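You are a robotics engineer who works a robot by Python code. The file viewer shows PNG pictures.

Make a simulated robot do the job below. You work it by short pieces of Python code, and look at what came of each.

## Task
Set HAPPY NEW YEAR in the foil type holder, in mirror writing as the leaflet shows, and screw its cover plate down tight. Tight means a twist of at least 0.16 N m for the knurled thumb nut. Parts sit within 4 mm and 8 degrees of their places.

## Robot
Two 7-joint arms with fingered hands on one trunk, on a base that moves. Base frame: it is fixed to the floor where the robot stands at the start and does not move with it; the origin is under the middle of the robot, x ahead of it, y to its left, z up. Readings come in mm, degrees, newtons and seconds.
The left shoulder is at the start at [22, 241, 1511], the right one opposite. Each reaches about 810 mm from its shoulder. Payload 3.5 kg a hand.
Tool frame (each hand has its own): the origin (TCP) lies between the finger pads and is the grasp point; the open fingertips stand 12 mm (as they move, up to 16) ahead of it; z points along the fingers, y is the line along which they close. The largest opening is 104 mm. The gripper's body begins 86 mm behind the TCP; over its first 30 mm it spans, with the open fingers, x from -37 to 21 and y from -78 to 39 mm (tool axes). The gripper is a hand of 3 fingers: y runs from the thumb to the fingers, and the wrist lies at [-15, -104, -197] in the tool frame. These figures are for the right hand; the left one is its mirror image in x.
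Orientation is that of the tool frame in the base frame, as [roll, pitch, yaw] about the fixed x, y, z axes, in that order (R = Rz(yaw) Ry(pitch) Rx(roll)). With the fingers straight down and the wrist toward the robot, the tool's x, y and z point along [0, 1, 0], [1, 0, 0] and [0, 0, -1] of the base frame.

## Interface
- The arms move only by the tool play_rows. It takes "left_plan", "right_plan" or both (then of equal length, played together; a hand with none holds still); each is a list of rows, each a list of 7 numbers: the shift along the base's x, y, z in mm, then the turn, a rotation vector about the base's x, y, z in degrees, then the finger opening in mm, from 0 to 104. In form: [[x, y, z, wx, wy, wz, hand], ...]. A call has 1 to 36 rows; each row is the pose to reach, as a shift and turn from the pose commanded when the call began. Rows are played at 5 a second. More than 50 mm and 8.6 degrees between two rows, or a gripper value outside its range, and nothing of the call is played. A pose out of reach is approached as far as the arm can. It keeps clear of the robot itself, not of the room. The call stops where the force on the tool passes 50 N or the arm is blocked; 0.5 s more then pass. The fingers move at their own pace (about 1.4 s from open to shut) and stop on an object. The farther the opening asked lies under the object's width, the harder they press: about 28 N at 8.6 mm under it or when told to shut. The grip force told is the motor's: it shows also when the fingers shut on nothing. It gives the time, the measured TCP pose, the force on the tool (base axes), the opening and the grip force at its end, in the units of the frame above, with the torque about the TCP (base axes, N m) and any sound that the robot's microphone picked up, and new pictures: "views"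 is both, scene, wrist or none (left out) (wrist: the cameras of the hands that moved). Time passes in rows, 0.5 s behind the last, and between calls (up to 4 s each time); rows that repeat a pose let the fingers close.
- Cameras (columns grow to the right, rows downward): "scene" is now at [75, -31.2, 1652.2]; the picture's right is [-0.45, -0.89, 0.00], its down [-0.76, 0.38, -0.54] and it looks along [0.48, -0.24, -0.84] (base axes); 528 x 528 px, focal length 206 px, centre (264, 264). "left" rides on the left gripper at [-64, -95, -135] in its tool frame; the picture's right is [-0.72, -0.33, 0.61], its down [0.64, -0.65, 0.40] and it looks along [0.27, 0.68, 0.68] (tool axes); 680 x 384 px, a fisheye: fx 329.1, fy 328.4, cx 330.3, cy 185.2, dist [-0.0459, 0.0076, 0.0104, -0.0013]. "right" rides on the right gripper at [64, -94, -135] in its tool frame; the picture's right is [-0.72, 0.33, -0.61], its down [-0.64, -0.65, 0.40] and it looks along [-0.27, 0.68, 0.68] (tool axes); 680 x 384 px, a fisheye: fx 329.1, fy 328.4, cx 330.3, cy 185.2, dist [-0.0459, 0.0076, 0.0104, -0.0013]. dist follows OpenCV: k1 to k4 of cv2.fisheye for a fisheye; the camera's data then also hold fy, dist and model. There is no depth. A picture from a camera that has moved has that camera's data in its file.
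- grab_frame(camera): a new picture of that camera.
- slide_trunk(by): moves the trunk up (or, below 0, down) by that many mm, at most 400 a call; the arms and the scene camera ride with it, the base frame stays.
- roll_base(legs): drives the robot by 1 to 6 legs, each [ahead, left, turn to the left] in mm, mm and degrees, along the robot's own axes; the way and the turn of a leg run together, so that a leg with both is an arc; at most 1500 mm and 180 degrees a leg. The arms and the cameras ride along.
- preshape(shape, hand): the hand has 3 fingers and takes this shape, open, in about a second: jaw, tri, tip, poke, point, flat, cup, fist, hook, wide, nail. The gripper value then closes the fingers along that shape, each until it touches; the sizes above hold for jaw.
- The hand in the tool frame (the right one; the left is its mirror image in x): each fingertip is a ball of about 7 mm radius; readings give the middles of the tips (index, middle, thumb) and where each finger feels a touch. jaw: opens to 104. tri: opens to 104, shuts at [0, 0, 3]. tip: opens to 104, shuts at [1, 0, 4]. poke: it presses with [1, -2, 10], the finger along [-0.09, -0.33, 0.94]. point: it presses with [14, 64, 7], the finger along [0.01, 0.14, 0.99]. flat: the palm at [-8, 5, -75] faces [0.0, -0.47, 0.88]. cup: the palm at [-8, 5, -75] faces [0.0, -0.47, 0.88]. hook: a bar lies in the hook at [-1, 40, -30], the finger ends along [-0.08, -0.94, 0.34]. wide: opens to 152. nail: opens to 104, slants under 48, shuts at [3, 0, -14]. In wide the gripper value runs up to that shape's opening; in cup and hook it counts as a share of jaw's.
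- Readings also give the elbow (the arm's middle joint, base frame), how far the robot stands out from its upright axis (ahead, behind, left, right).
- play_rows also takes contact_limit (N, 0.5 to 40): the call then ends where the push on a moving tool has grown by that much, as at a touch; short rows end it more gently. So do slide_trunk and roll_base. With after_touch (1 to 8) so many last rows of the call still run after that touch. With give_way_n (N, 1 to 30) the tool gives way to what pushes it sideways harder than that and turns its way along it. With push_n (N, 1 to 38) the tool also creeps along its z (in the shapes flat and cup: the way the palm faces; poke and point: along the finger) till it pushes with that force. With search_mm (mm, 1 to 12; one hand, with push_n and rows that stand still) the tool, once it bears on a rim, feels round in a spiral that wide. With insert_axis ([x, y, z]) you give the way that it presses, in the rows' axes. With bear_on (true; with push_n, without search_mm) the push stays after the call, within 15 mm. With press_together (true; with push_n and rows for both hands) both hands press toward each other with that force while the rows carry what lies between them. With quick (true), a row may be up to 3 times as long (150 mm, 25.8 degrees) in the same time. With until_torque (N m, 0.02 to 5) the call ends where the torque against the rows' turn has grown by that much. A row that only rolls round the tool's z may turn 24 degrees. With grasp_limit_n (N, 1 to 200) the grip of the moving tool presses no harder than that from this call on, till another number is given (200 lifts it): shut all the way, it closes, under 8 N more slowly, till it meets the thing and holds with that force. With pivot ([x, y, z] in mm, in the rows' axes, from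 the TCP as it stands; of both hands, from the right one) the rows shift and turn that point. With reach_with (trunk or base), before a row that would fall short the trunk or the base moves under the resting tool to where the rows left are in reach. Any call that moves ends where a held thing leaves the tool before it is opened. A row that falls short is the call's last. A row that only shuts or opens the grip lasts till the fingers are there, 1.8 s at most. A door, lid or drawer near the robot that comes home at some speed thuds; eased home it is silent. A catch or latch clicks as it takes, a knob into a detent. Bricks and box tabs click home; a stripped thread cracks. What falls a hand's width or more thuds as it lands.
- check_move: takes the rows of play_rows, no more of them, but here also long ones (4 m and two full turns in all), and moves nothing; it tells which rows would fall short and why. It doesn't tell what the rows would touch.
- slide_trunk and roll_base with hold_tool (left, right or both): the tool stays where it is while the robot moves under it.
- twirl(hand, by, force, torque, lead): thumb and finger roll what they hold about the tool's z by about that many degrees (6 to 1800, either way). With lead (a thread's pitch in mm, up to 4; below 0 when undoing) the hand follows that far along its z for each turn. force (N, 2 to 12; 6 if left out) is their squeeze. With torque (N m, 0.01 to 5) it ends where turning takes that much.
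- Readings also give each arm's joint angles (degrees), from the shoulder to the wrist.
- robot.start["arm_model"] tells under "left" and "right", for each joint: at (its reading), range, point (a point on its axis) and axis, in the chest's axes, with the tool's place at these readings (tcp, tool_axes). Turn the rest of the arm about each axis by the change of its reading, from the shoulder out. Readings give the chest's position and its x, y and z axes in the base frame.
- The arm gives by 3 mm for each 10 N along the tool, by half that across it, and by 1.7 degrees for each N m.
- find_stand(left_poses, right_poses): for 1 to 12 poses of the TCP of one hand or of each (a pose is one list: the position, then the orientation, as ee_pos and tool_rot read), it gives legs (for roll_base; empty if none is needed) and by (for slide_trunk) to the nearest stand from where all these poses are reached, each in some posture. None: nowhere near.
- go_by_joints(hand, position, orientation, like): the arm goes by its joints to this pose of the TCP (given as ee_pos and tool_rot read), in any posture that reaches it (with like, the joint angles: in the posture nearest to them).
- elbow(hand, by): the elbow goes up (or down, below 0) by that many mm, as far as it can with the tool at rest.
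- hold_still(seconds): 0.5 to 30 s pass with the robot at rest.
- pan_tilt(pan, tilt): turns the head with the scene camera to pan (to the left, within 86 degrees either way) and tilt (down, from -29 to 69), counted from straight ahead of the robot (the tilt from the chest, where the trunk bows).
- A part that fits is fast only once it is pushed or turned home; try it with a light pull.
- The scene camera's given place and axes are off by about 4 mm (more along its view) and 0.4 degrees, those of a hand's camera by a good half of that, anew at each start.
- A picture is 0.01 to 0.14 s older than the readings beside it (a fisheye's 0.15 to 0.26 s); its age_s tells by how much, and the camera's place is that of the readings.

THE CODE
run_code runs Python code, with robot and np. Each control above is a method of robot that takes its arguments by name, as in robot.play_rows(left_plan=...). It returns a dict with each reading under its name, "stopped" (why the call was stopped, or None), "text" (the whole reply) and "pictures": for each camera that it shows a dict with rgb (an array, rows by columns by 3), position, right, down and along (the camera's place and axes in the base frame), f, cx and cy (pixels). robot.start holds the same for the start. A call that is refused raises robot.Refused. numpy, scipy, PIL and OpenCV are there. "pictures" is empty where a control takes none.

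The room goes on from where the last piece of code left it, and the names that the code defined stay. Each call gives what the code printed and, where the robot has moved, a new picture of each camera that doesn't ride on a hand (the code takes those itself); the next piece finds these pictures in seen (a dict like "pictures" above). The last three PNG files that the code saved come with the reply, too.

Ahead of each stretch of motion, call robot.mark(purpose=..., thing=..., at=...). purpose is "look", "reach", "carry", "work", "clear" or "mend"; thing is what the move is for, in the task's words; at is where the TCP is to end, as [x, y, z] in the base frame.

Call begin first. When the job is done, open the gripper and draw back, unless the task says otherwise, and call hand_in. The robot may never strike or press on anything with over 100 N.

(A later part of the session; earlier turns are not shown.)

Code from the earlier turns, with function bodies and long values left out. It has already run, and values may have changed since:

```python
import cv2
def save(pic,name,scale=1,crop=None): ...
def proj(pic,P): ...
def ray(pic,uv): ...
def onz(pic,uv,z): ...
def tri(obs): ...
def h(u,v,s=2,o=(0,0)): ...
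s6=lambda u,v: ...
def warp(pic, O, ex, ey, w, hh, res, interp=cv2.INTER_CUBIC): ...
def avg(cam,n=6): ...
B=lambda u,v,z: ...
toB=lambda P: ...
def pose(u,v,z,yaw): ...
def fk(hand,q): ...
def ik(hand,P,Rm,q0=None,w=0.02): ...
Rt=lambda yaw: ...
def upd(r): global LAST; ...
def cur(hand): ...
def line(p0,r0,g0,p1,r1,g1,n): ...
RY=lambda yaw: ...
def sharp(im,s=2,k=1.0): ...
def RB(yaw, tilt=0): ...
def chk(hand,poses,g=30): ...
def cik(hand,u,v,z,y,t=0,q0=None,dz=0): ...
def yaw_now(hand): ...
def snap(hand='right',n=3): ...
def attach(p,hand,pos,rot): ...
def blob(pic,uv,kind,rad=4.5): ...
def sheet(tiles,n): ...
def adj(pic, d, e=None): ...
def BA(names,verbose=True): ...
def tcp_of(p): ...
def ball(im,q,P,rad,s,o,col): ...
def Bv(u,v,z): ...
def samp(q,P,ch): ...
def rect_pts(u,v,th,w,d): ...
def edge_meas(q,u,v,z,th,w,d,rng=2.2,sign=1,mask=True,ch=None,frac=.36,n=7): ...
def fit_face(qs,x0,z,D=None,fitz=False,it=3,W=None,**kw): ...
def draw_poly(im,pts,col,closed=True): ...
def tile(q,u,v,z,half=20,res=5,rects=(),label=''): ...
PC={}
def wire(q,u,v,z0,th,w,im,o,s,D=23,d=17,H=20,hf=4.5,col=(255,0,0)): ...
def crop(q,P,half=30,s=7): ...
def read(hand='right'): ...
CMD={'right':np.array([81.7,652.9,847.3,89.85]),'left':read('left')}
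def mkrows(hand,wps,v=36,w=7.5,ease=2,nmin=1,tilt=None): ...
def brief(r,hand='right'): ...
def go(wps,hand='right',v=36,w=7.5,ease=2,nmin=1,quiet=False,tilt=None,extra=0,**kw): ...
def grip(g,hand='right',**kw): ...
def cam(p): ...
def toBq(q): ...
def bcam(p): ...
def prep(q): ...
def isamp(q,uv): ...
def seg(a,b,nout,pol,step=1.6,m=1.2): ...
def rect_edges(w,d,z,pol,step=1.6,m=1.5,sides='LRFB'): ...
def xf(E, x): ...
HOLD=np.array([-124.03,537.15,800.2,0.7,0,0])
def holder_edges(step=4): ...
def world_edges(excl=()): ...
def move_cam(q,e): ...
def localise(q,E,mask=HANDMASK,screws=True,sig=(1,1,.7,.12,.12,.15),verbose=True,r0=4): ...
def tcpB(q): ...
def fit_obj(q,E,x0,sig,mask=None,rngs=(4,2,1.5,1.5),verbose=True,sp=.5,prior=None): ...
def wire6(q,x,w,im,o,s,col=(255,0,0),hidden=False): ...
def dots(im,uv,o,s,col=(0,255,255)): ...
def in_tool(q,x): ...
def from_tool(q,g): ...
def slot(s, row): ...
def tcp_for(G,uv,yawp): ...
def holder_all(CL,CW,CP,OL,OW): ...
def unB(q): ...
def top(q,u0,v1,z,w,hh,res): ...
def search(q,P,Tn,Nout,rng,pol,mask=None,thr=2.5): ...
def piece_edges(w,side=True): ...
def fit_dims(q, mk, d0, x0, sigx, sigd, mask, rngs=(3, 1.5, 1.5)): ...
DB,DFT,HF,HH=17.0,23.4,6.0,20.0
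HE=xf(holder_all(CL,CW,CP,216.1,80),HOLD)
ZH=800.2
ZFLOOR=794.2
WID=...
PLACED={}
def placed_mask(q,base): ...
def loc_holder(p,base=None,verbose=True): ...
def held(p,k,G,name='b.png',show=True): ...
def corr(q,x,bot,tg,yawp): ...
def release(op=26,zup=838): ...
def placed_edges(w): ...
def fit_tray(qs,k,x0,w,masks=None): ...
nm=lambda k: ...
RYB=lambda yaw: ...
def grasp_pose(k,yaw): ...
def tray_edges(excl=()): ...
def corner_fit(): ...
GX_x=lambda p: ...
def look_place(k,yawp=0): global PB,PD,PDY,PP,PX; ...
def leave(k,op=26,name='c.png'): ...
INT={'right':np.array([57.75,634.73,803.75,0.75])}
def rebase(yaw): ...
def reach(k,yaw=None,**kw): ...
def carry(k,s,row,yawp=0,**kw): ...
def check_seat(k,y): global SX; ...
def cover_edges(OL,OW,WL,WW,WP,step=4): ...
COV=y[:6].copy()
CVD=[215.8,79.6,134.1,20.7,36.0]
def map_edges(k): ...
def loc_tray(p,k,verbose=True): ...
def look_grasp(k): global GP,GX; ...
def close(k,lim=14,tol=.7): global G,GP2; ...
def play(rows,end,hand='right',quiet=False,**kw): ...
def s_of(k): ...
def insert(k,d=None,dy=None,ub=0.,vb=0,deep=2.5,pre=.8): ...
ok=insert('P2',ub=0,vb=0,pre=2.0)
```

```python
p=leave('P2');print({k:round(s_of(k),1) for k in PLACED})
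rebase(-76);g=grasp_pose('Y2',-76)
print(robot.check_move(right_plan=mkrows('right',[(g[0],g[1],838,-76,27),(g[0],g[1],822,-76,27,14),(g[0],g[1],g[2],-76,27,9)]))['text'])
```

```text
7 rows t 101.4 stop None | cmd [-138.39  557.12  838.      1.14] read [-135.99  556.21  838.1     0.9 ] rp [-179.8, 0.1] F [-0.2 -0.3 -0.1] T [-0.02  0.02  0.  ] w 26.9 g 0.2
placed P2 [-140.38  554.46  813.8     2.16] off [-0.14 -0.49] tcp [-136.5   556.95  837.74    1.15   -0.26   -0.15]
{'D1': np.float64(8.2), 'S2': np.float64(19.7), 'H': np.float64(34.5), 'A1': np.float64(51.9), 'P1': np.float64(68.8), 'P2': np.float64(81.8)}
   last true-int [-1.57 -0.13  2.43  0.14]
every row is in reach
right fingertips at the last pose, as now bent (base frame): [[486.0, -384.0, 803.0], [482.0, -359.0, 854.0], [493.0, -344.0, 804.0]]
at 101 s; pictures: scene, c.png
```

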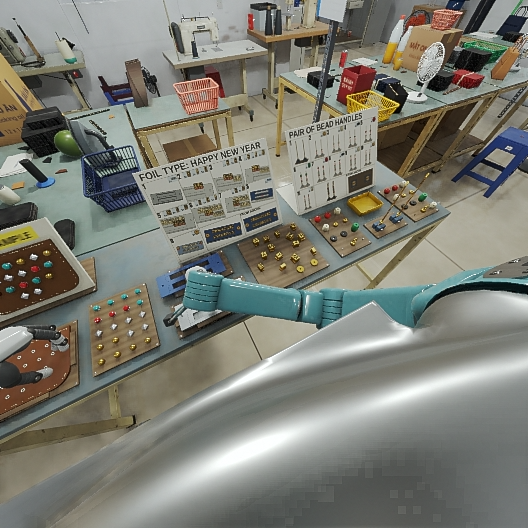

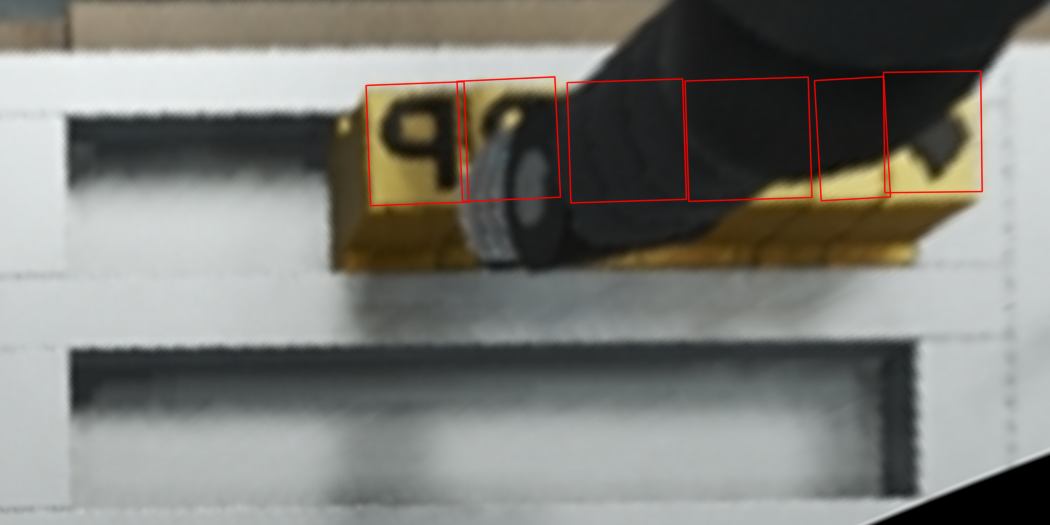

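```python
PLACED['P1'][0]+=1.1
GOFF=np.array([1.3,-0.6,-1.1]);INT['right'][2]+=1.2
p=reach('Y2',-76);save(p,'r.png',1.5)
```

```text
last true-int [-0.91  1.86 -0.4   0.1 ]
16 rows t 105.1 stop None | cmd [140.6  594.94 805.2  -76.  ] read [140.71 591.76 807.3  -75.9 ] rp [179.8, 0.1] F [-0.4  1.2 -0.4] T [0.   0.   0.02] w 26.8 g 0.0
loc e [ 0.84  4.74 -1.7  -0.47  0.12 -0.14] n 90 1 med px 0.40 sd [0.23 0.61 0.36 0.22 0.1  0.07]
fit [138.81 595.79 806.3  -76.39   0.    -0.  ] n 72 / 89 med px 0.18 sd [0.08 0.05 0.01 0.49 0.01 0.01]
true tcp [139.91 595.69 804.84 -76.09  -0.49  -0.07] piece in tool [ 0.35 -1.04 -1.46] dyaw -0.3 map [139.71 596.06 -75.95]
at 105 s; pictures: scene, a.png, r.png
```

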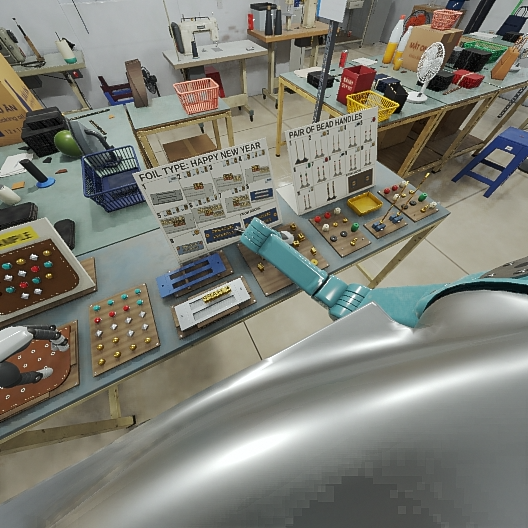

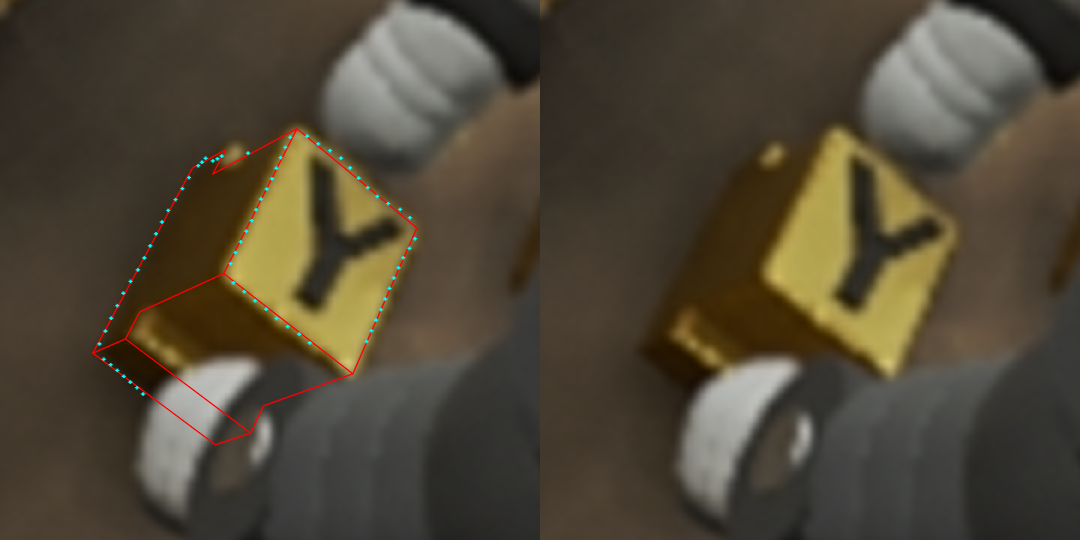

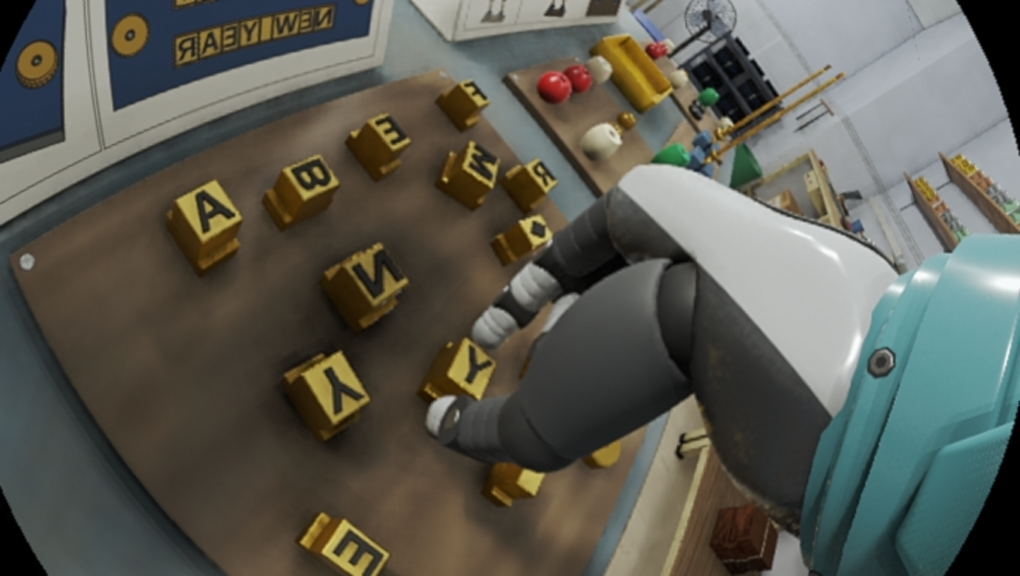

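```python
r=close('Y2');p=carry('Y2',96.5,1,left=3)
```

```text
2 rows t 106.0 stop None | cmd [139.71 594.68 804.84 -76.09] read [142.35 592.25 806.2  -75.9 ] rp [179.8, 0.0] F [-0.4 -0.4  0.6] T [-0.03  0.03 -0.02] w 13.4 g 14.1 right_touch: [[-0.3, 9.0, 4.4], -, [-0.4, -8.4, 3.6]]
held [-0.01  0.64 -0.54] yaw in tool 0.9 tilt [0.15 0.75] tcp [139.95 595.06 805.77 -75.79   0.05   0.25] tips [0.5, 14.6, 4.1] [-0.4, -14.4, 3.1]
   last true-int [-1.37  2.99  1.37  0.31]
18 rows t 110.1 stop None | cmd [-158.06  554.13  823.66    0.3 ] read [-156.01  552.38  825.8     0.1 ] rp [179.8, 0.0] F [-0.6 -0.7 -0.4] T [-0.02  0.   -0.01] w 15.1 g 14.5 right_touch: [[1.7, 8.7, 3.4], -, [-0.4, -9.0, 3.4]]
loc e [-2.59  0.66  0.85 -0.2  -0.14  0.27] n 139 0 med px 0.12 sd [0.34 0.45 0.49 0.18 0.09 0.06]
fit [-157.83  553.68  825.92    1.19   -2.92    2.06] n 71 / 89 med px 0.40 sd [0.12 0.19 0.24 0.56 0.56 0.38]
true tcp [-158.2   551.83  825.23    0.33    0.15   -0.05] true-cmd [-0.14 -2.3   1.57  0.03] in tool [-0.38  1.85 -0.68] | bottom [-158.48  552.73  807.46] corr [3.42 2.04] -0.49
at 110 s; pictures: scene, b.png
```

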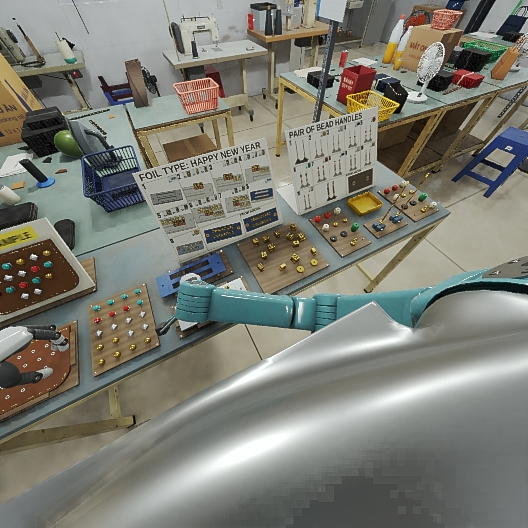

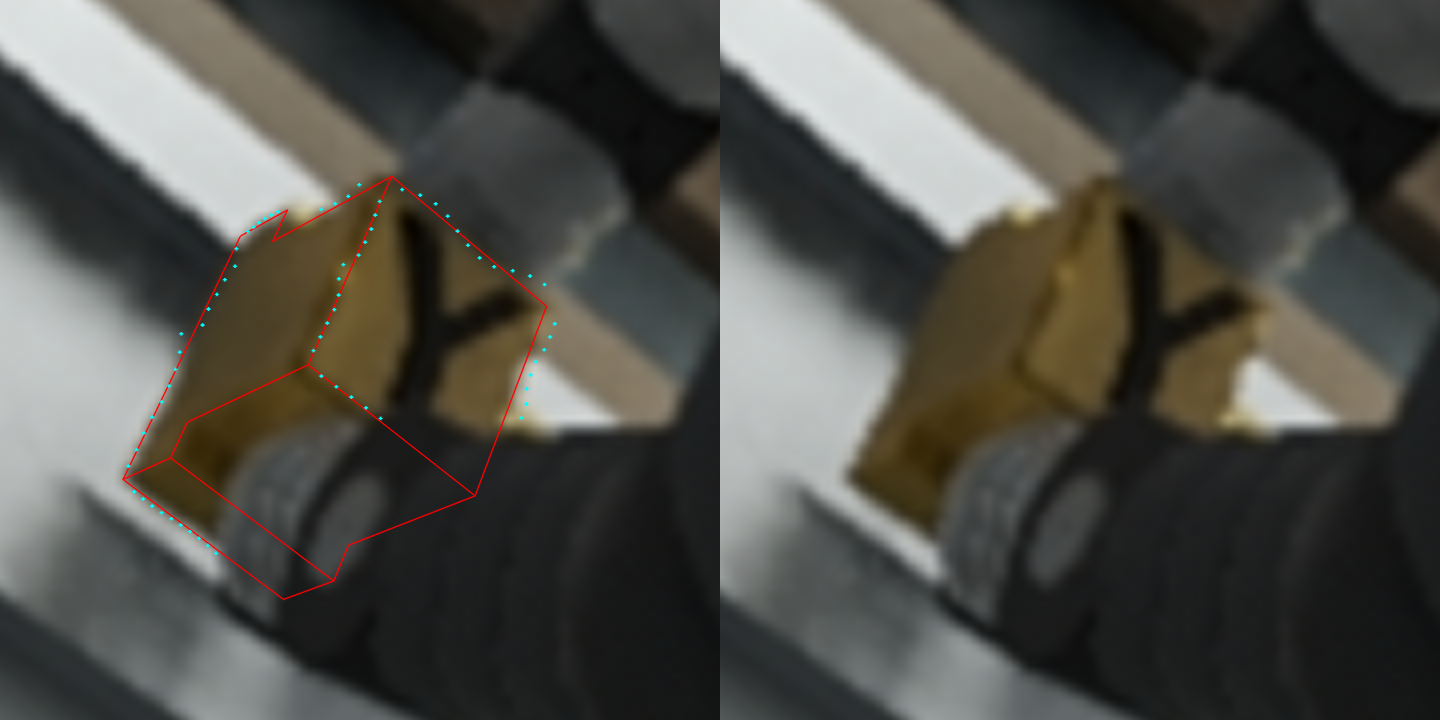

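```python
ok=insert('Y2',ub=.2,vb=.25,pre=1.0,deep=3);print(ok)
```

```text
stop [-153.52  555.19  814.2    -0.5 ] F [-0.17 -0.62 -0.6 ] [[1.2, 8.8, 3.0], None, [-0.9, -8.3, 2.3]]
true tcp [-155.61  555.4   813.3    -0.13    0.02    0.03] face [-155.23  557.25  813.98    0.73] off target [-0.86  1.49] above floor -0.2
True
at 113 s; pictures: scene, b.png
```

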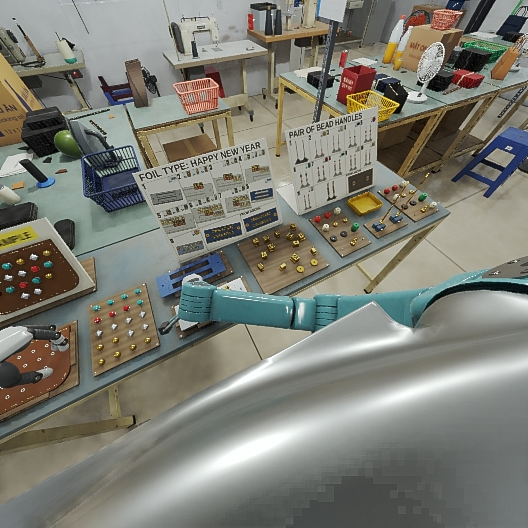

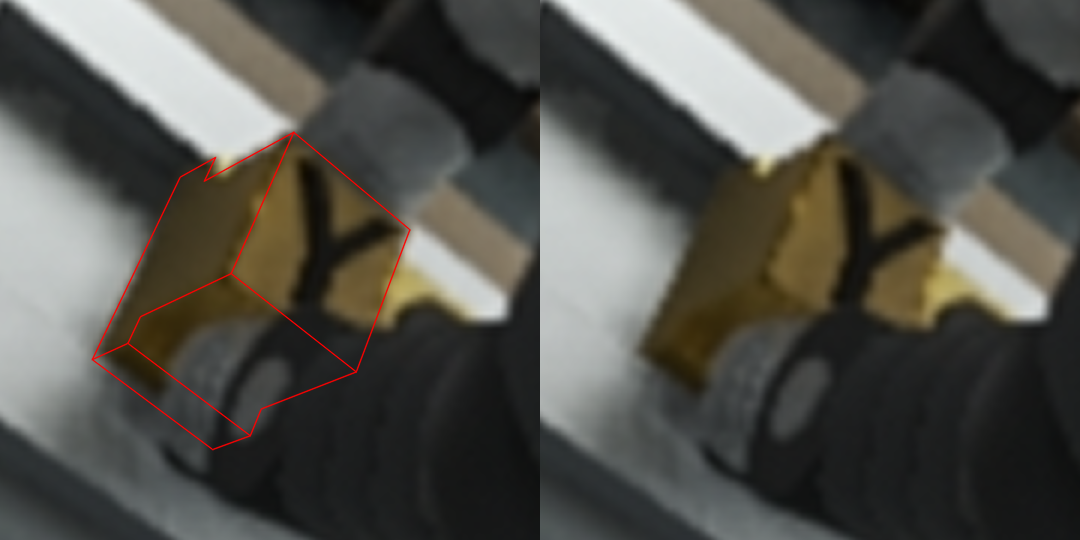

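```python
p=leave('Y2');print({k:round(s_of(k),1) for k in PLACED});p=reach('S1')
```

```text
7 rows t 115.2 stop None | cmd [-155.61  555.4   838.     -0.13] read [-152.51  556.39  837.7    -0.5 ] rp [179.8, -0.1] F [0.3 0.  0.4] T [-0.01 -0.02  0.  ] w 27.4 g 0.0
placed Y2 [-156.04  554.94  813.8     1.25] off [-1.    0.17] tcp [-154.87  555.17  836.17   -0.11    0.04    0.07]
{'D1': np.float64(8.2), 'S2': np.float64(19.7), 'H': np.float64(34.5), 'A1': np.float64(51.9), 'P1': np.float64(67.7), 'P2': np.float64(81.8), 'Y2': np.float64(97.5)}
   last true-int [-2.33 -0.65 -0.43  0.07]
19 rows t 119.3 stop None | cmd [129.39 553.34 805.2   98.56] read [129.59 554.63 806.6   98.5 ] rp [179.8, 0.1] F [ 0.4 -0.7 -0.3] T [ 0.03 -0.01  0.02] w 28.4 g 0.0
loc e [ 0.   -0.13 -0.29 -0.15 -0.11  0.22] n 253 2 med px 0.13 sd [0.22 0.27 0.4  0.08 0.06 0.04]
fit [129.15 552.   806.3   98.55   0.     0.  ] n 71 / 75 med px 0.27 sd [0.08 0.07 0.01 0.61 0.01 0.01]
true tcp [130.24 554.31 805.71  98.64  -0.07   0.2 ] piece in tool [ 2.13  1.43 -0.58] dyaw -0.1 map [130.18 552.15  98.56]
at 119 s; pictures: scene, c.png, a.png
```

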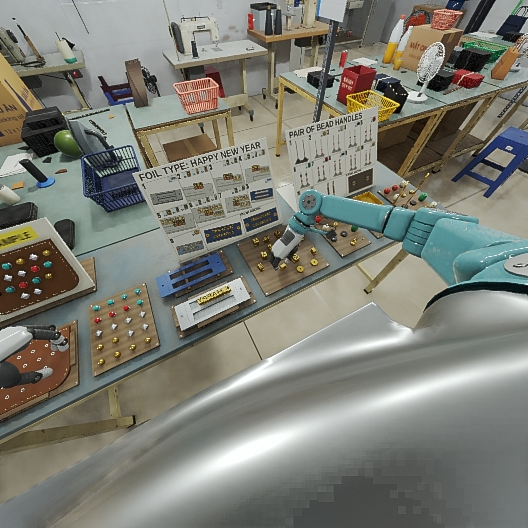

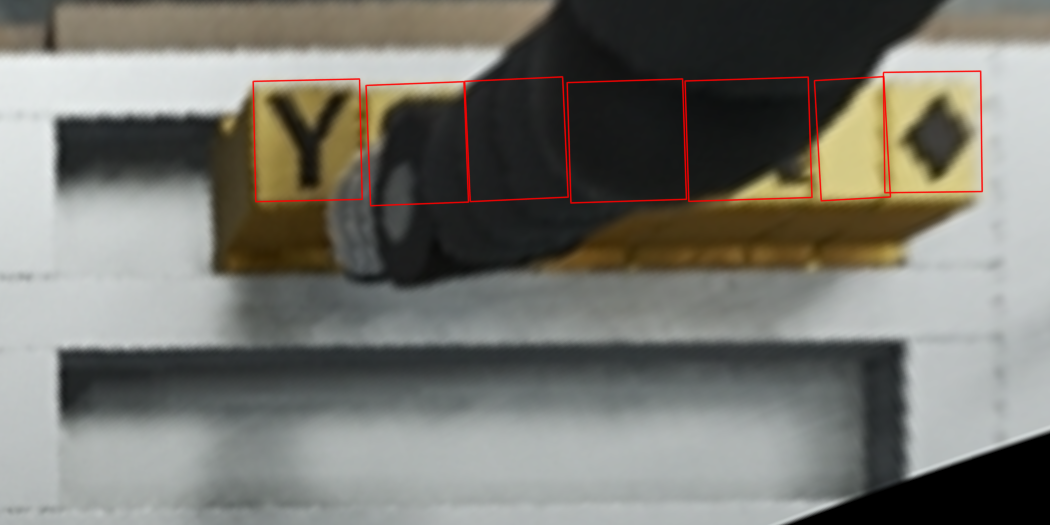

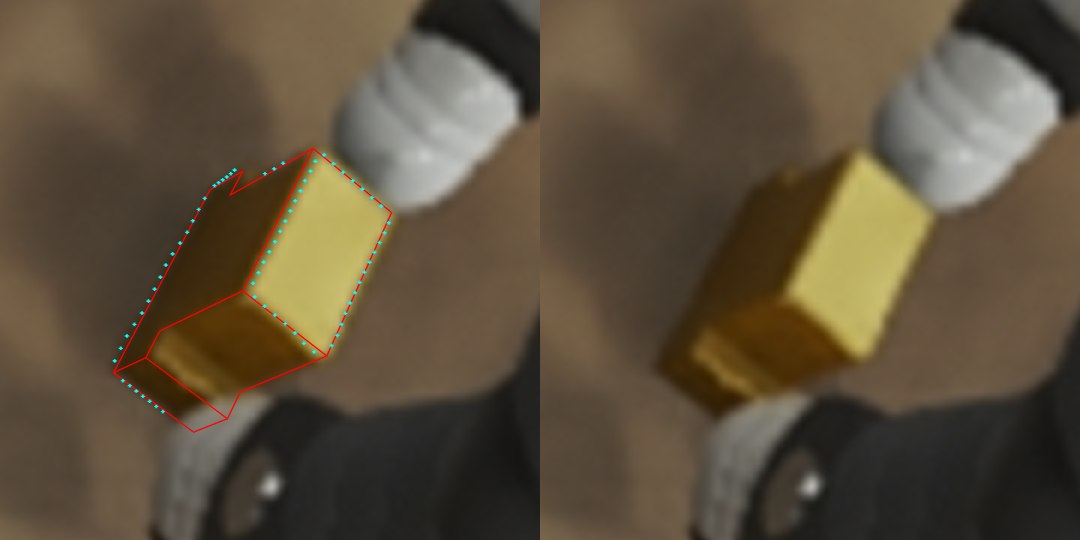

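```python
r=close('S1');p=carry('S1',109.0,1,left=4)
```

```text
3 rows t 121.2 stop None | cmd [128.36 553.19 805.71  98.64] read [128.07 553.87 805.9   98.5 ] rp [179.8, 0.1] F [ 0.3  0.6 -0.6] T [-0.03  0.01  0.01] w 16.7 g 14.0 right_touch: [[1.6, 9.6, 4.4], -, [1.2, -9.5, 1.9]]
held [ 1.35  1.7  -1.18] yaw in tool 4.0 tilt [-1.22  2.06] tcp [128.8  552.66 805.12  98.53   0.12   0.15] tips [1.9, 14.9, 4.2] [0.3, -13.3, 0.9]
   last true-int [ 0.89 -0.25  0.72  0.07]
21 rows t 125.9 stop None | cmd [-170.19  552.92  823.02    0.3 ] read [-169.3   553.41  823.7     0.1 ] rp [-179.9, -0.1] F [-0.2  0.6 -0.2] T [ 0.03 -0.03  0.04] w 16.7 g 13.7 right_touch: [[2.2, 9.7, 2.7], -, [0.8, -8.2, 1.4]]
loc e [-1.73  0.45  0.06 -0.16 -0.08  0.2 ] n 123 0 med px 0.13 sd [0.3  0.46 0.47 0.17 0.09 0.06]
fit [-173.53  553.21  825.61    2.99   -3.12    2.07] n 63 / 75 med px 0.29 sd [0.11 0.16 0.15 0.56 0.64 0.41]
true tcp [-171.56  551.15  824.42    0.27   -0.17    0.05] true-cmd [-1.37 -1.77  1.4  -0.03] in tool [ 1.96  2.06 -1.19] | bottom [-174.14  552.16  807.15] corr [6.56 2.35] -2.29
at 126 s; pictures: scene, b.png
```

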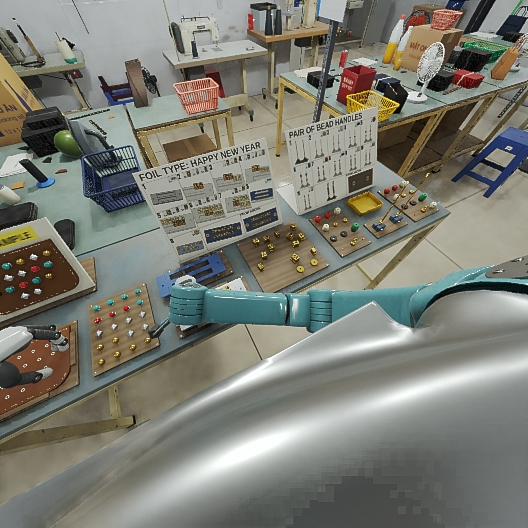

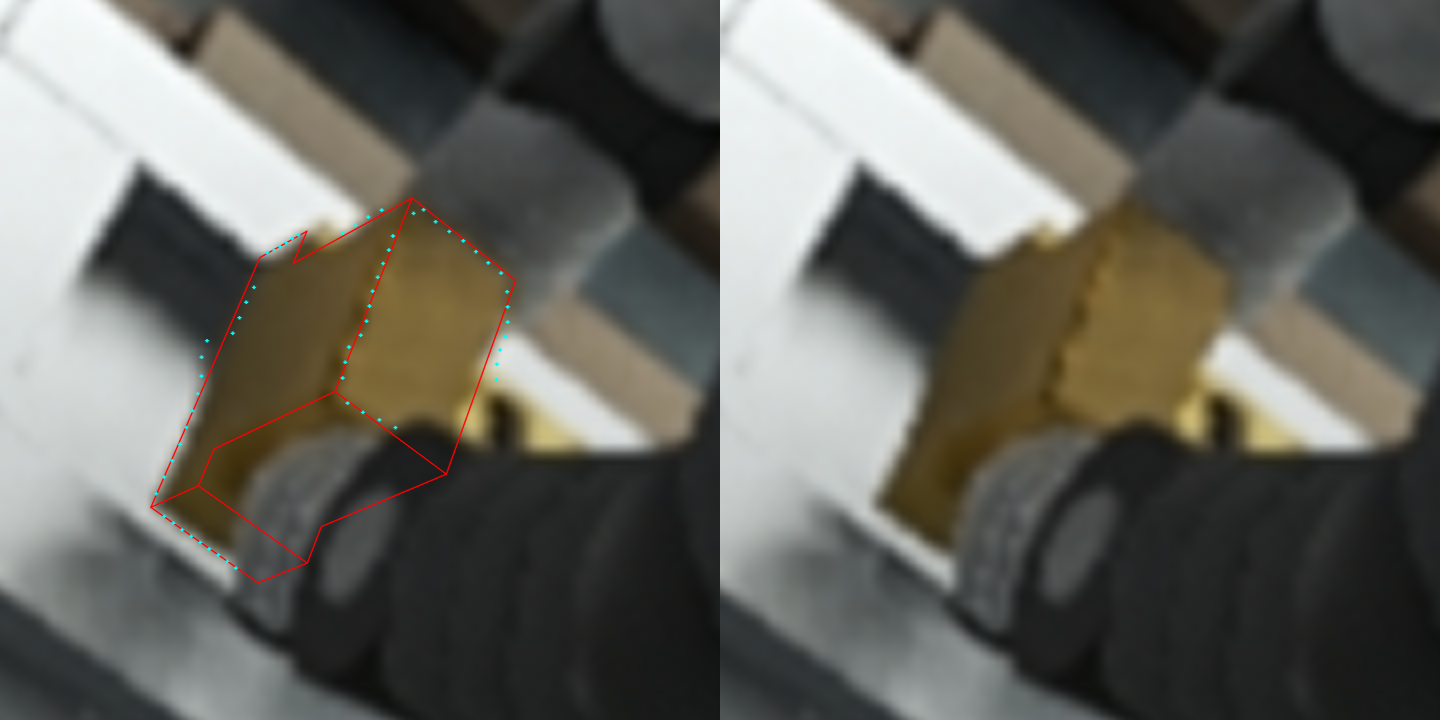

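```python
ok=insert('S1',ub=.2,vb=-.2,pre=2.1,deep=3);print(ok)
```

```text
stop [-162.66  554.42  812.2    -1.2 ] F [-0.53  0.97  0.1 ] [[2.3, 9.8, 4.0], None, [2.2, -7.7, 2.5]]
true tcp [-165.36  553.45  812.69   -0.97   -0.16    0.07] face [-167.28  555.54  813.88    1.76] off target [-0.37 -0.1 ] above floor -0.3
True
at 129 s; pictures: scene, b.png
```

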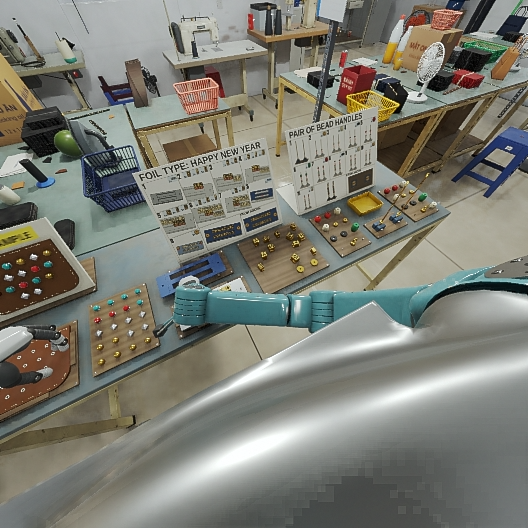

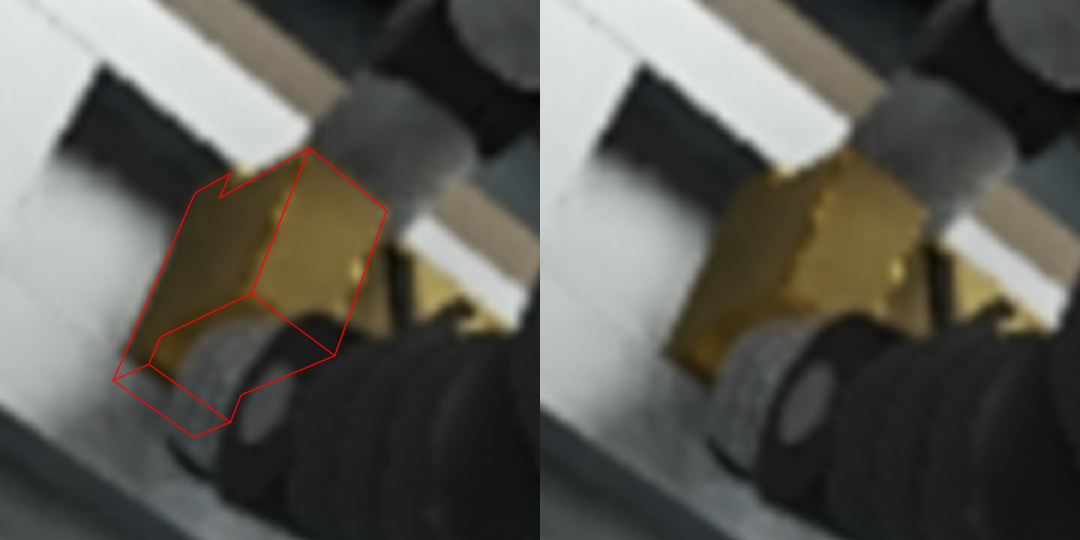

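```python
p=leave('S1');print({k:round(s_of(k),1) for k in PLACED});RS1=p
save(top(p['q'],-200,575,800.2,60,40,14),'b.png')
p=reach('D2')
```

```text
7 rows t 131.2 stop None | cmd [-165.36  553.45  838.     -0.97] read [-162.49  553.51  840.6    -1.2 ] rp [180.0, -0.1] F [0.5 1.  0.1] T [-0.01  0.01  0.  ] w 25.9 g 0.1
placed S1 [-168.95  553.82  813.8     1.6 ] off [-1.4 -0.8] tcp [-163.98  553.51  837.36   -0.94   -0.2     0.08]
{'D1': np.float64(8.2), 'S2': np.float64(19.7), 'H': np.float64(34.5), 'A1': np.float64(51.9), 'P1': np.float64(67.7), 'P2': np.float64(81.8), 'Y2': np.float64(97.5), 'S1': np.float64(110.4)}
   last true-int [-2.45 -0.96  2.15  0.49]
16 rows t 134.7 stop None | cmd [220.87 617.39 805.2   80.55] read [220.56 618.96 806.9   80.1 ] rp [-180.0, -0.1] F [ 0.3  0.6 -0.1] T [ 0.01  0.04 -0.02] w 23.6 g 0.1
loc e [-0.42  2.94 -2.06 -0.11  0.16  0.33] n 350 3 med px 0.17 sd [0.18 0.35 0.39 0.11 0.05 0.04]
fit [221.49 616.   806.3   78.19  -0.     0.  ] n 80 / 86 med px 0.28 sd [0.07 0.06 0.01 0.5  0.01 0.01]
true tcp [221.83 618.81 805.62  80.31  -0.2    0.24] piece in tool [ 2.83 -0.13 -0.67] dyaw -2.1 map [221.25 616.01  80.55]
at 135 s; pictures: scene, c.png, b.png, a.png
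```

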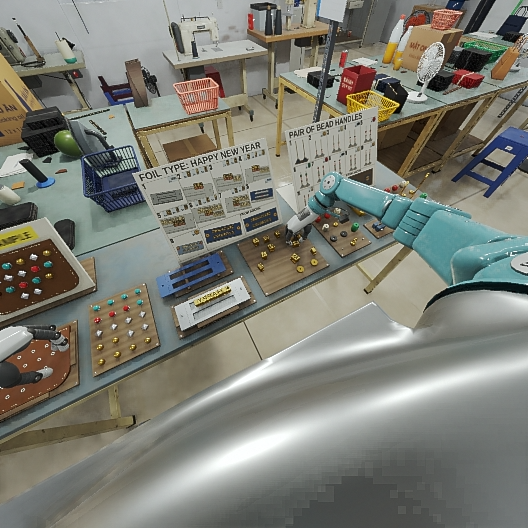

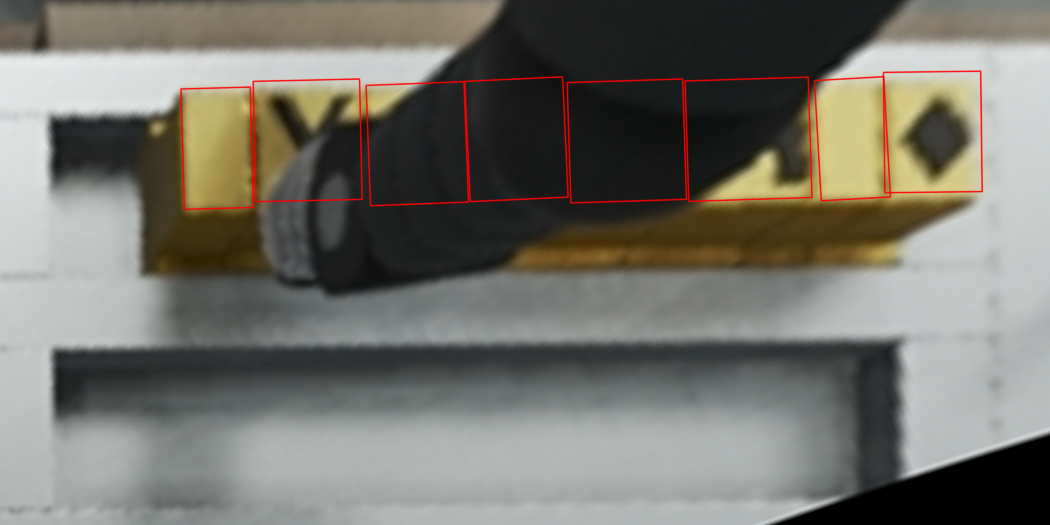

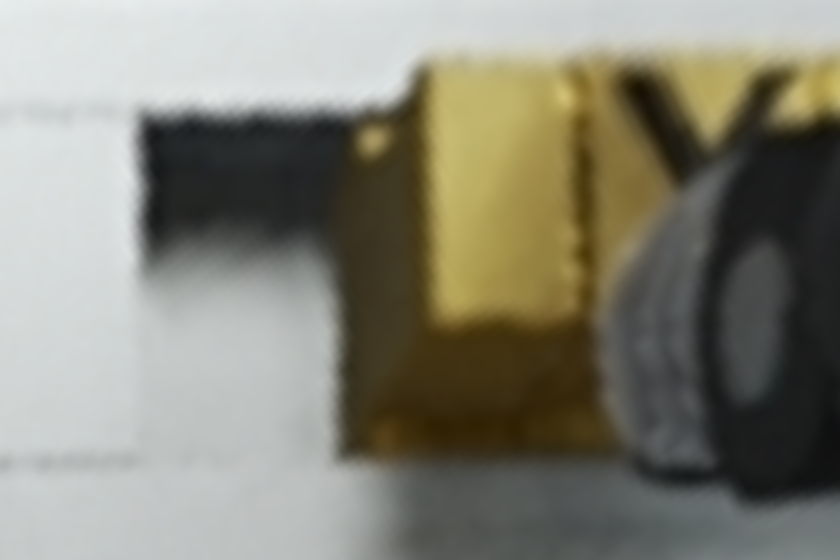

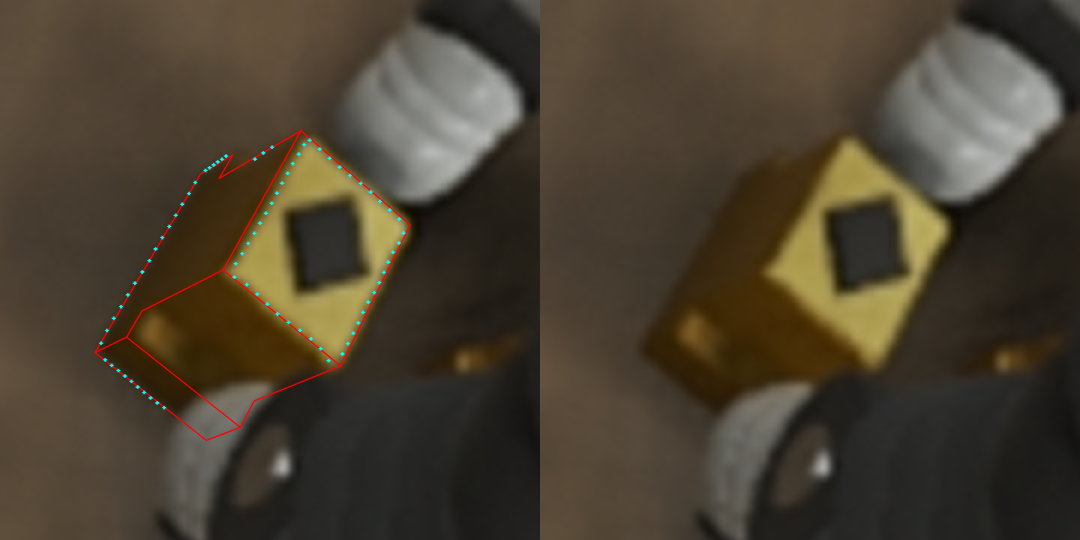

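```python
WID['D2']=13.7
r=close('D2');p=carry('D2',123.4,1,left=3)
```

```text
3 rows t 136.4 stop None | cmd [221.11 617.39 805.62  80.31] read [220.46 617.94 807.    80.2 ] rp [-179.9, -0.1] F [0.6 0.1 0.1] T [ 0.02 -0.02 -0.02] w 13.1 g 14.3 right_touch: [[0.3, 8.8, 3.6], -, [-0.6, -8.9, 2.8]]
held [ 1.75  0.76 -2.26] yaw in tool 0.4 tilt [-1.33  1.29] tcp [220.73 617.91 804.03  80.32  -0.12   0.18] tips [-0.5, 12.9, 3.7] [-0.7, -13.9, 3.2]
   last true-int [-0.24  1.26 -0.37 -0.13]
19 rows t 140.6 stop None | cmd [-183.2   553.7   821.94    0.3 ] read [-180.89  551.25  823.5     0.1 ] rp [179.9, 0.1] F [ 0.4  0.1 -0.2] T [ 0.01 -0.01  0.01] w 13.4 g 14.3 right_touch: [[0.2, 9.5, 4.0], -, [0.5, -9.3, 3.6]]
loc e [-1.66 -0.55  2.14 -0.08 -0.13  0.2 ] n 97 0 med px 0.08 sd [0.31 0.49 0.56 0.19 0.1  0.06]
fit [-186.36  552.53  826.25   -0.17   -3.62   -0.18] n 68 / 86 med px 0.28 sd [0.11 0.15 0.15 0.54 0.64 0.39]
true tcp [-184.27  551.69  824.01    0.32    0.08   -0.23] true-cmd [-1.08 -2.01  2.07  0.02] in tool [ 2.07  0.85 -2.25] | bottom [-186.31  551.36  807.79] corr [4.36 3.12] 0.87
at 141 s; pictures: scene, b.png
```

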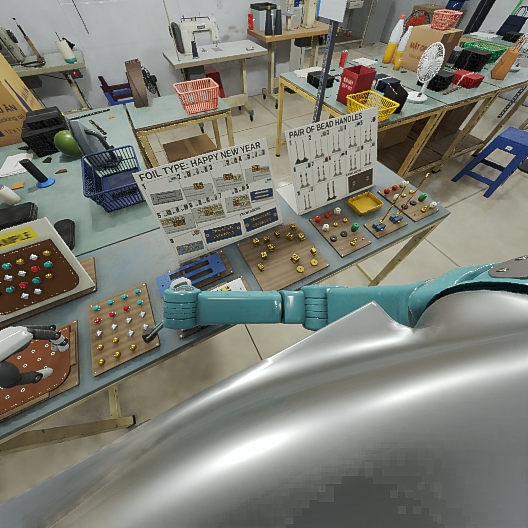

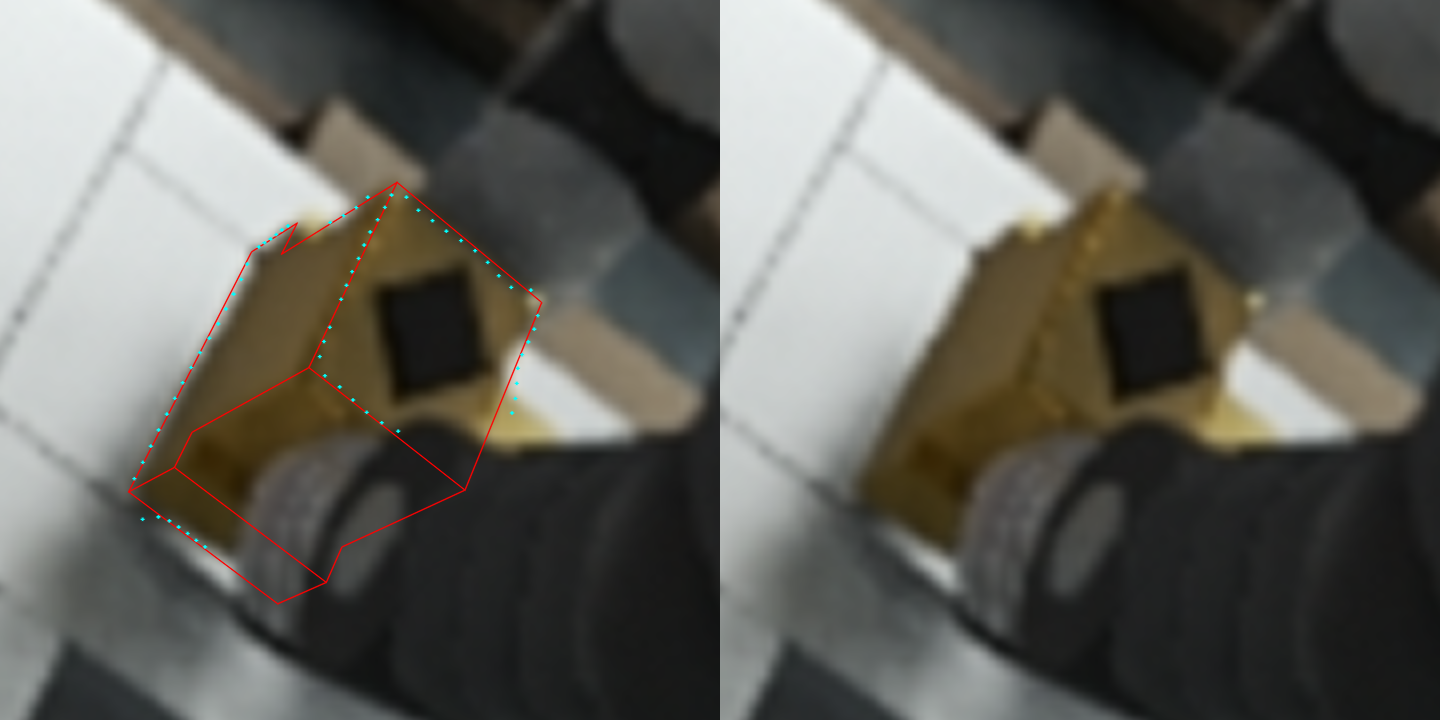

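```python
ok=insert('D2',ub=.9,vb=0,pre=0.1,deep=2.5);print(ok)
```

```text
stop [-175.67  555.56  815.8     0.6 ] F [-0.56 -1.22 -0.1 ] [[0.5, 9.3, 3.2], None, [-0.2, -8.3, 3.6]]
true tcp [-178.77  554.88  815.39    0.87    0.01   -0.16] face [-180.86  555.7   817.64    0.39] off target [1.13 0.06] above floor 3.4
False
at 143 s; pictures: scene, b.png
```

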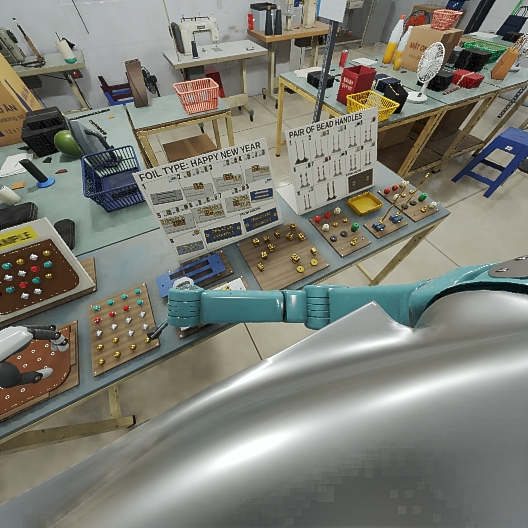

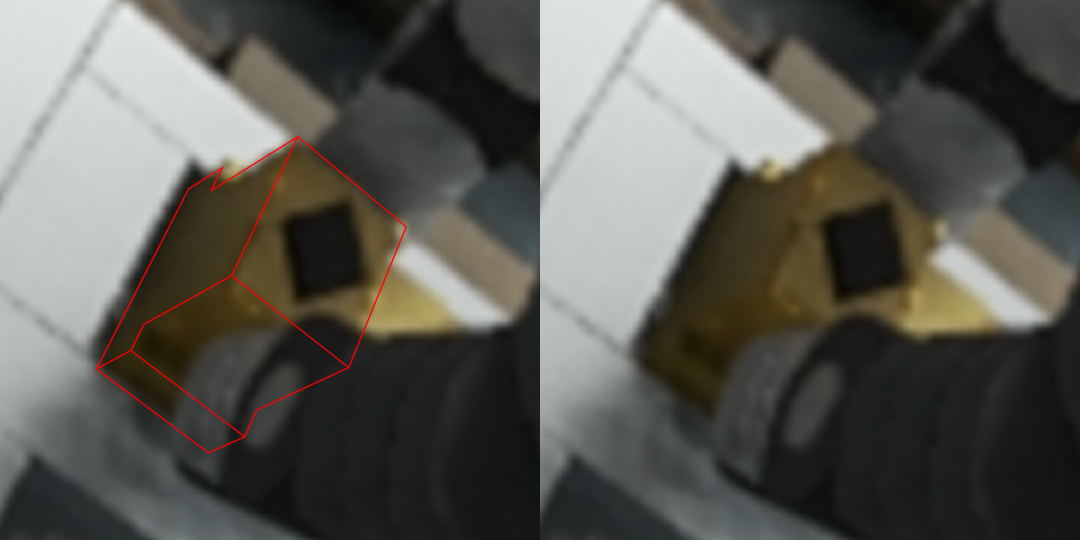

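```python
c=CMD['right']
r=go([(c[0]-.5,c[1]-.4,c[2]-1.2,c[3],0,1.3),(c[0]-.5,c[1]-.4,c[2]-5.5,c[3],0,1.4)],ease=0,contact_limit=4)
print(check_seat('D2',c[3]))
```

```text
5 rows t 144.5 stop stopped in row 5 (right hand): the force on the tool changed by as much as was asked; the commanded pose now lies on the row's line, as far along as the tool got | cmd [-176.28  555.19  811.8     0.6 ] read [-176.28  555.19  811.8     0.6 ] rp [179.8, 0.1] F [ 0.6 -0.8  1.5] T [-0.01 -0.02  0.01] w 13.1 g 13.8 right_touch: [[-0.2, 8.8, 3.7], -, [0.3, -8.7, 3.0]]
true tcp [-179.04  554.83  811.92    0.87    0.13   -0.24] face [-181.13  555.65  814.16    0.38] off target [0.88 0.05] above floor -0.0
True
at 144 s; pictures: scene, b.png
```

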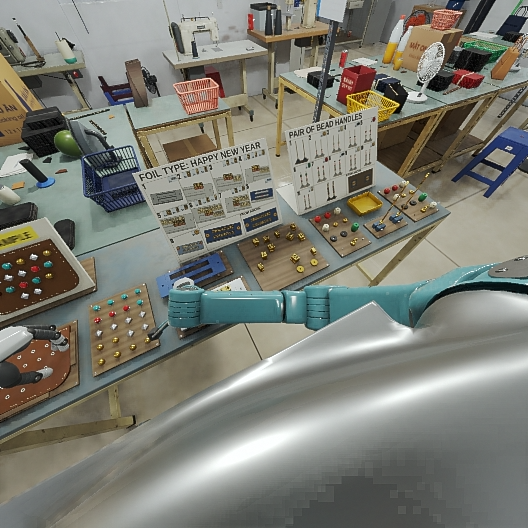

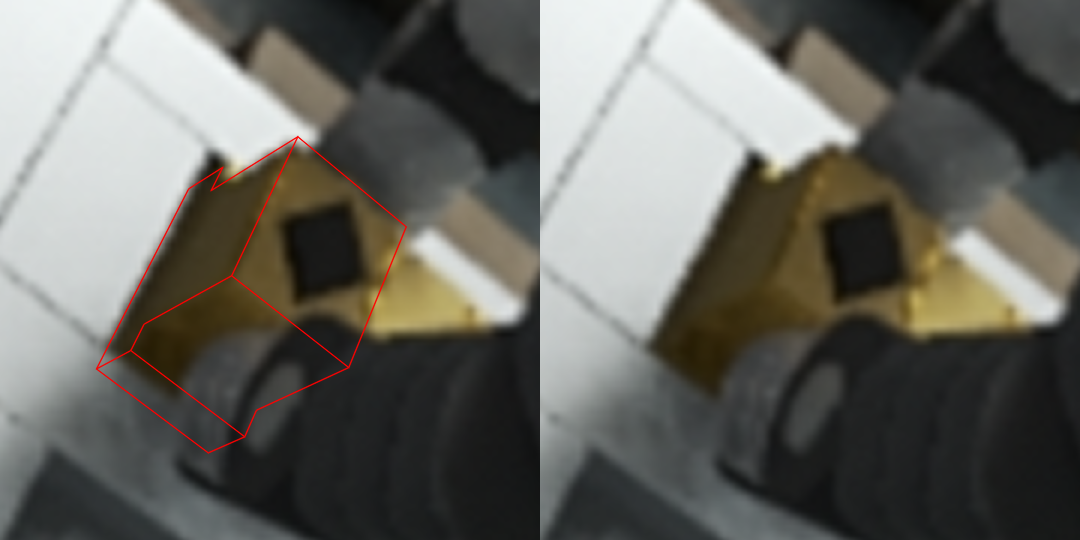

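```python
pl=avg('left',4);pl['hand']='left';ql=bcam(pl)
ql=localise(ql,np.vstack([HE,xf(cover_edges(*CVD),COV)]),None,screws=False,sig=(2,2,2,.3,.3,.3),r0=5)
im=np.ascontiguousarray(warp(ql,[-179,620,880],[0,-1,0],[0,0,-1],130,100,9))
for v in range(500,620,10): cv2.line(im,((620-v)*9,880),((620-v)*9,900),(255,0,0),1);cv2.putText(im,str(v),((620-v)*9-12,875),0,.4,(255,0,0))
for z in range(790,880,10): cv2.line(im,(0,(880-z)*9),(20,(880-z)*9),(255,0,0),1);cv2.putText(im,str(z),(22,(880-z)*9+4),0,.4,(255,0,0))
save(im,'a.png')
```

```text
loc e [ 1.44 -0.75 -2.93  0.24 -0.1   0.23] n 439 0 med px 0.18 sd [1.08 0.71 1.1  0.14 0.15 0.1 ]
at 144 s; pictures: a.png
```

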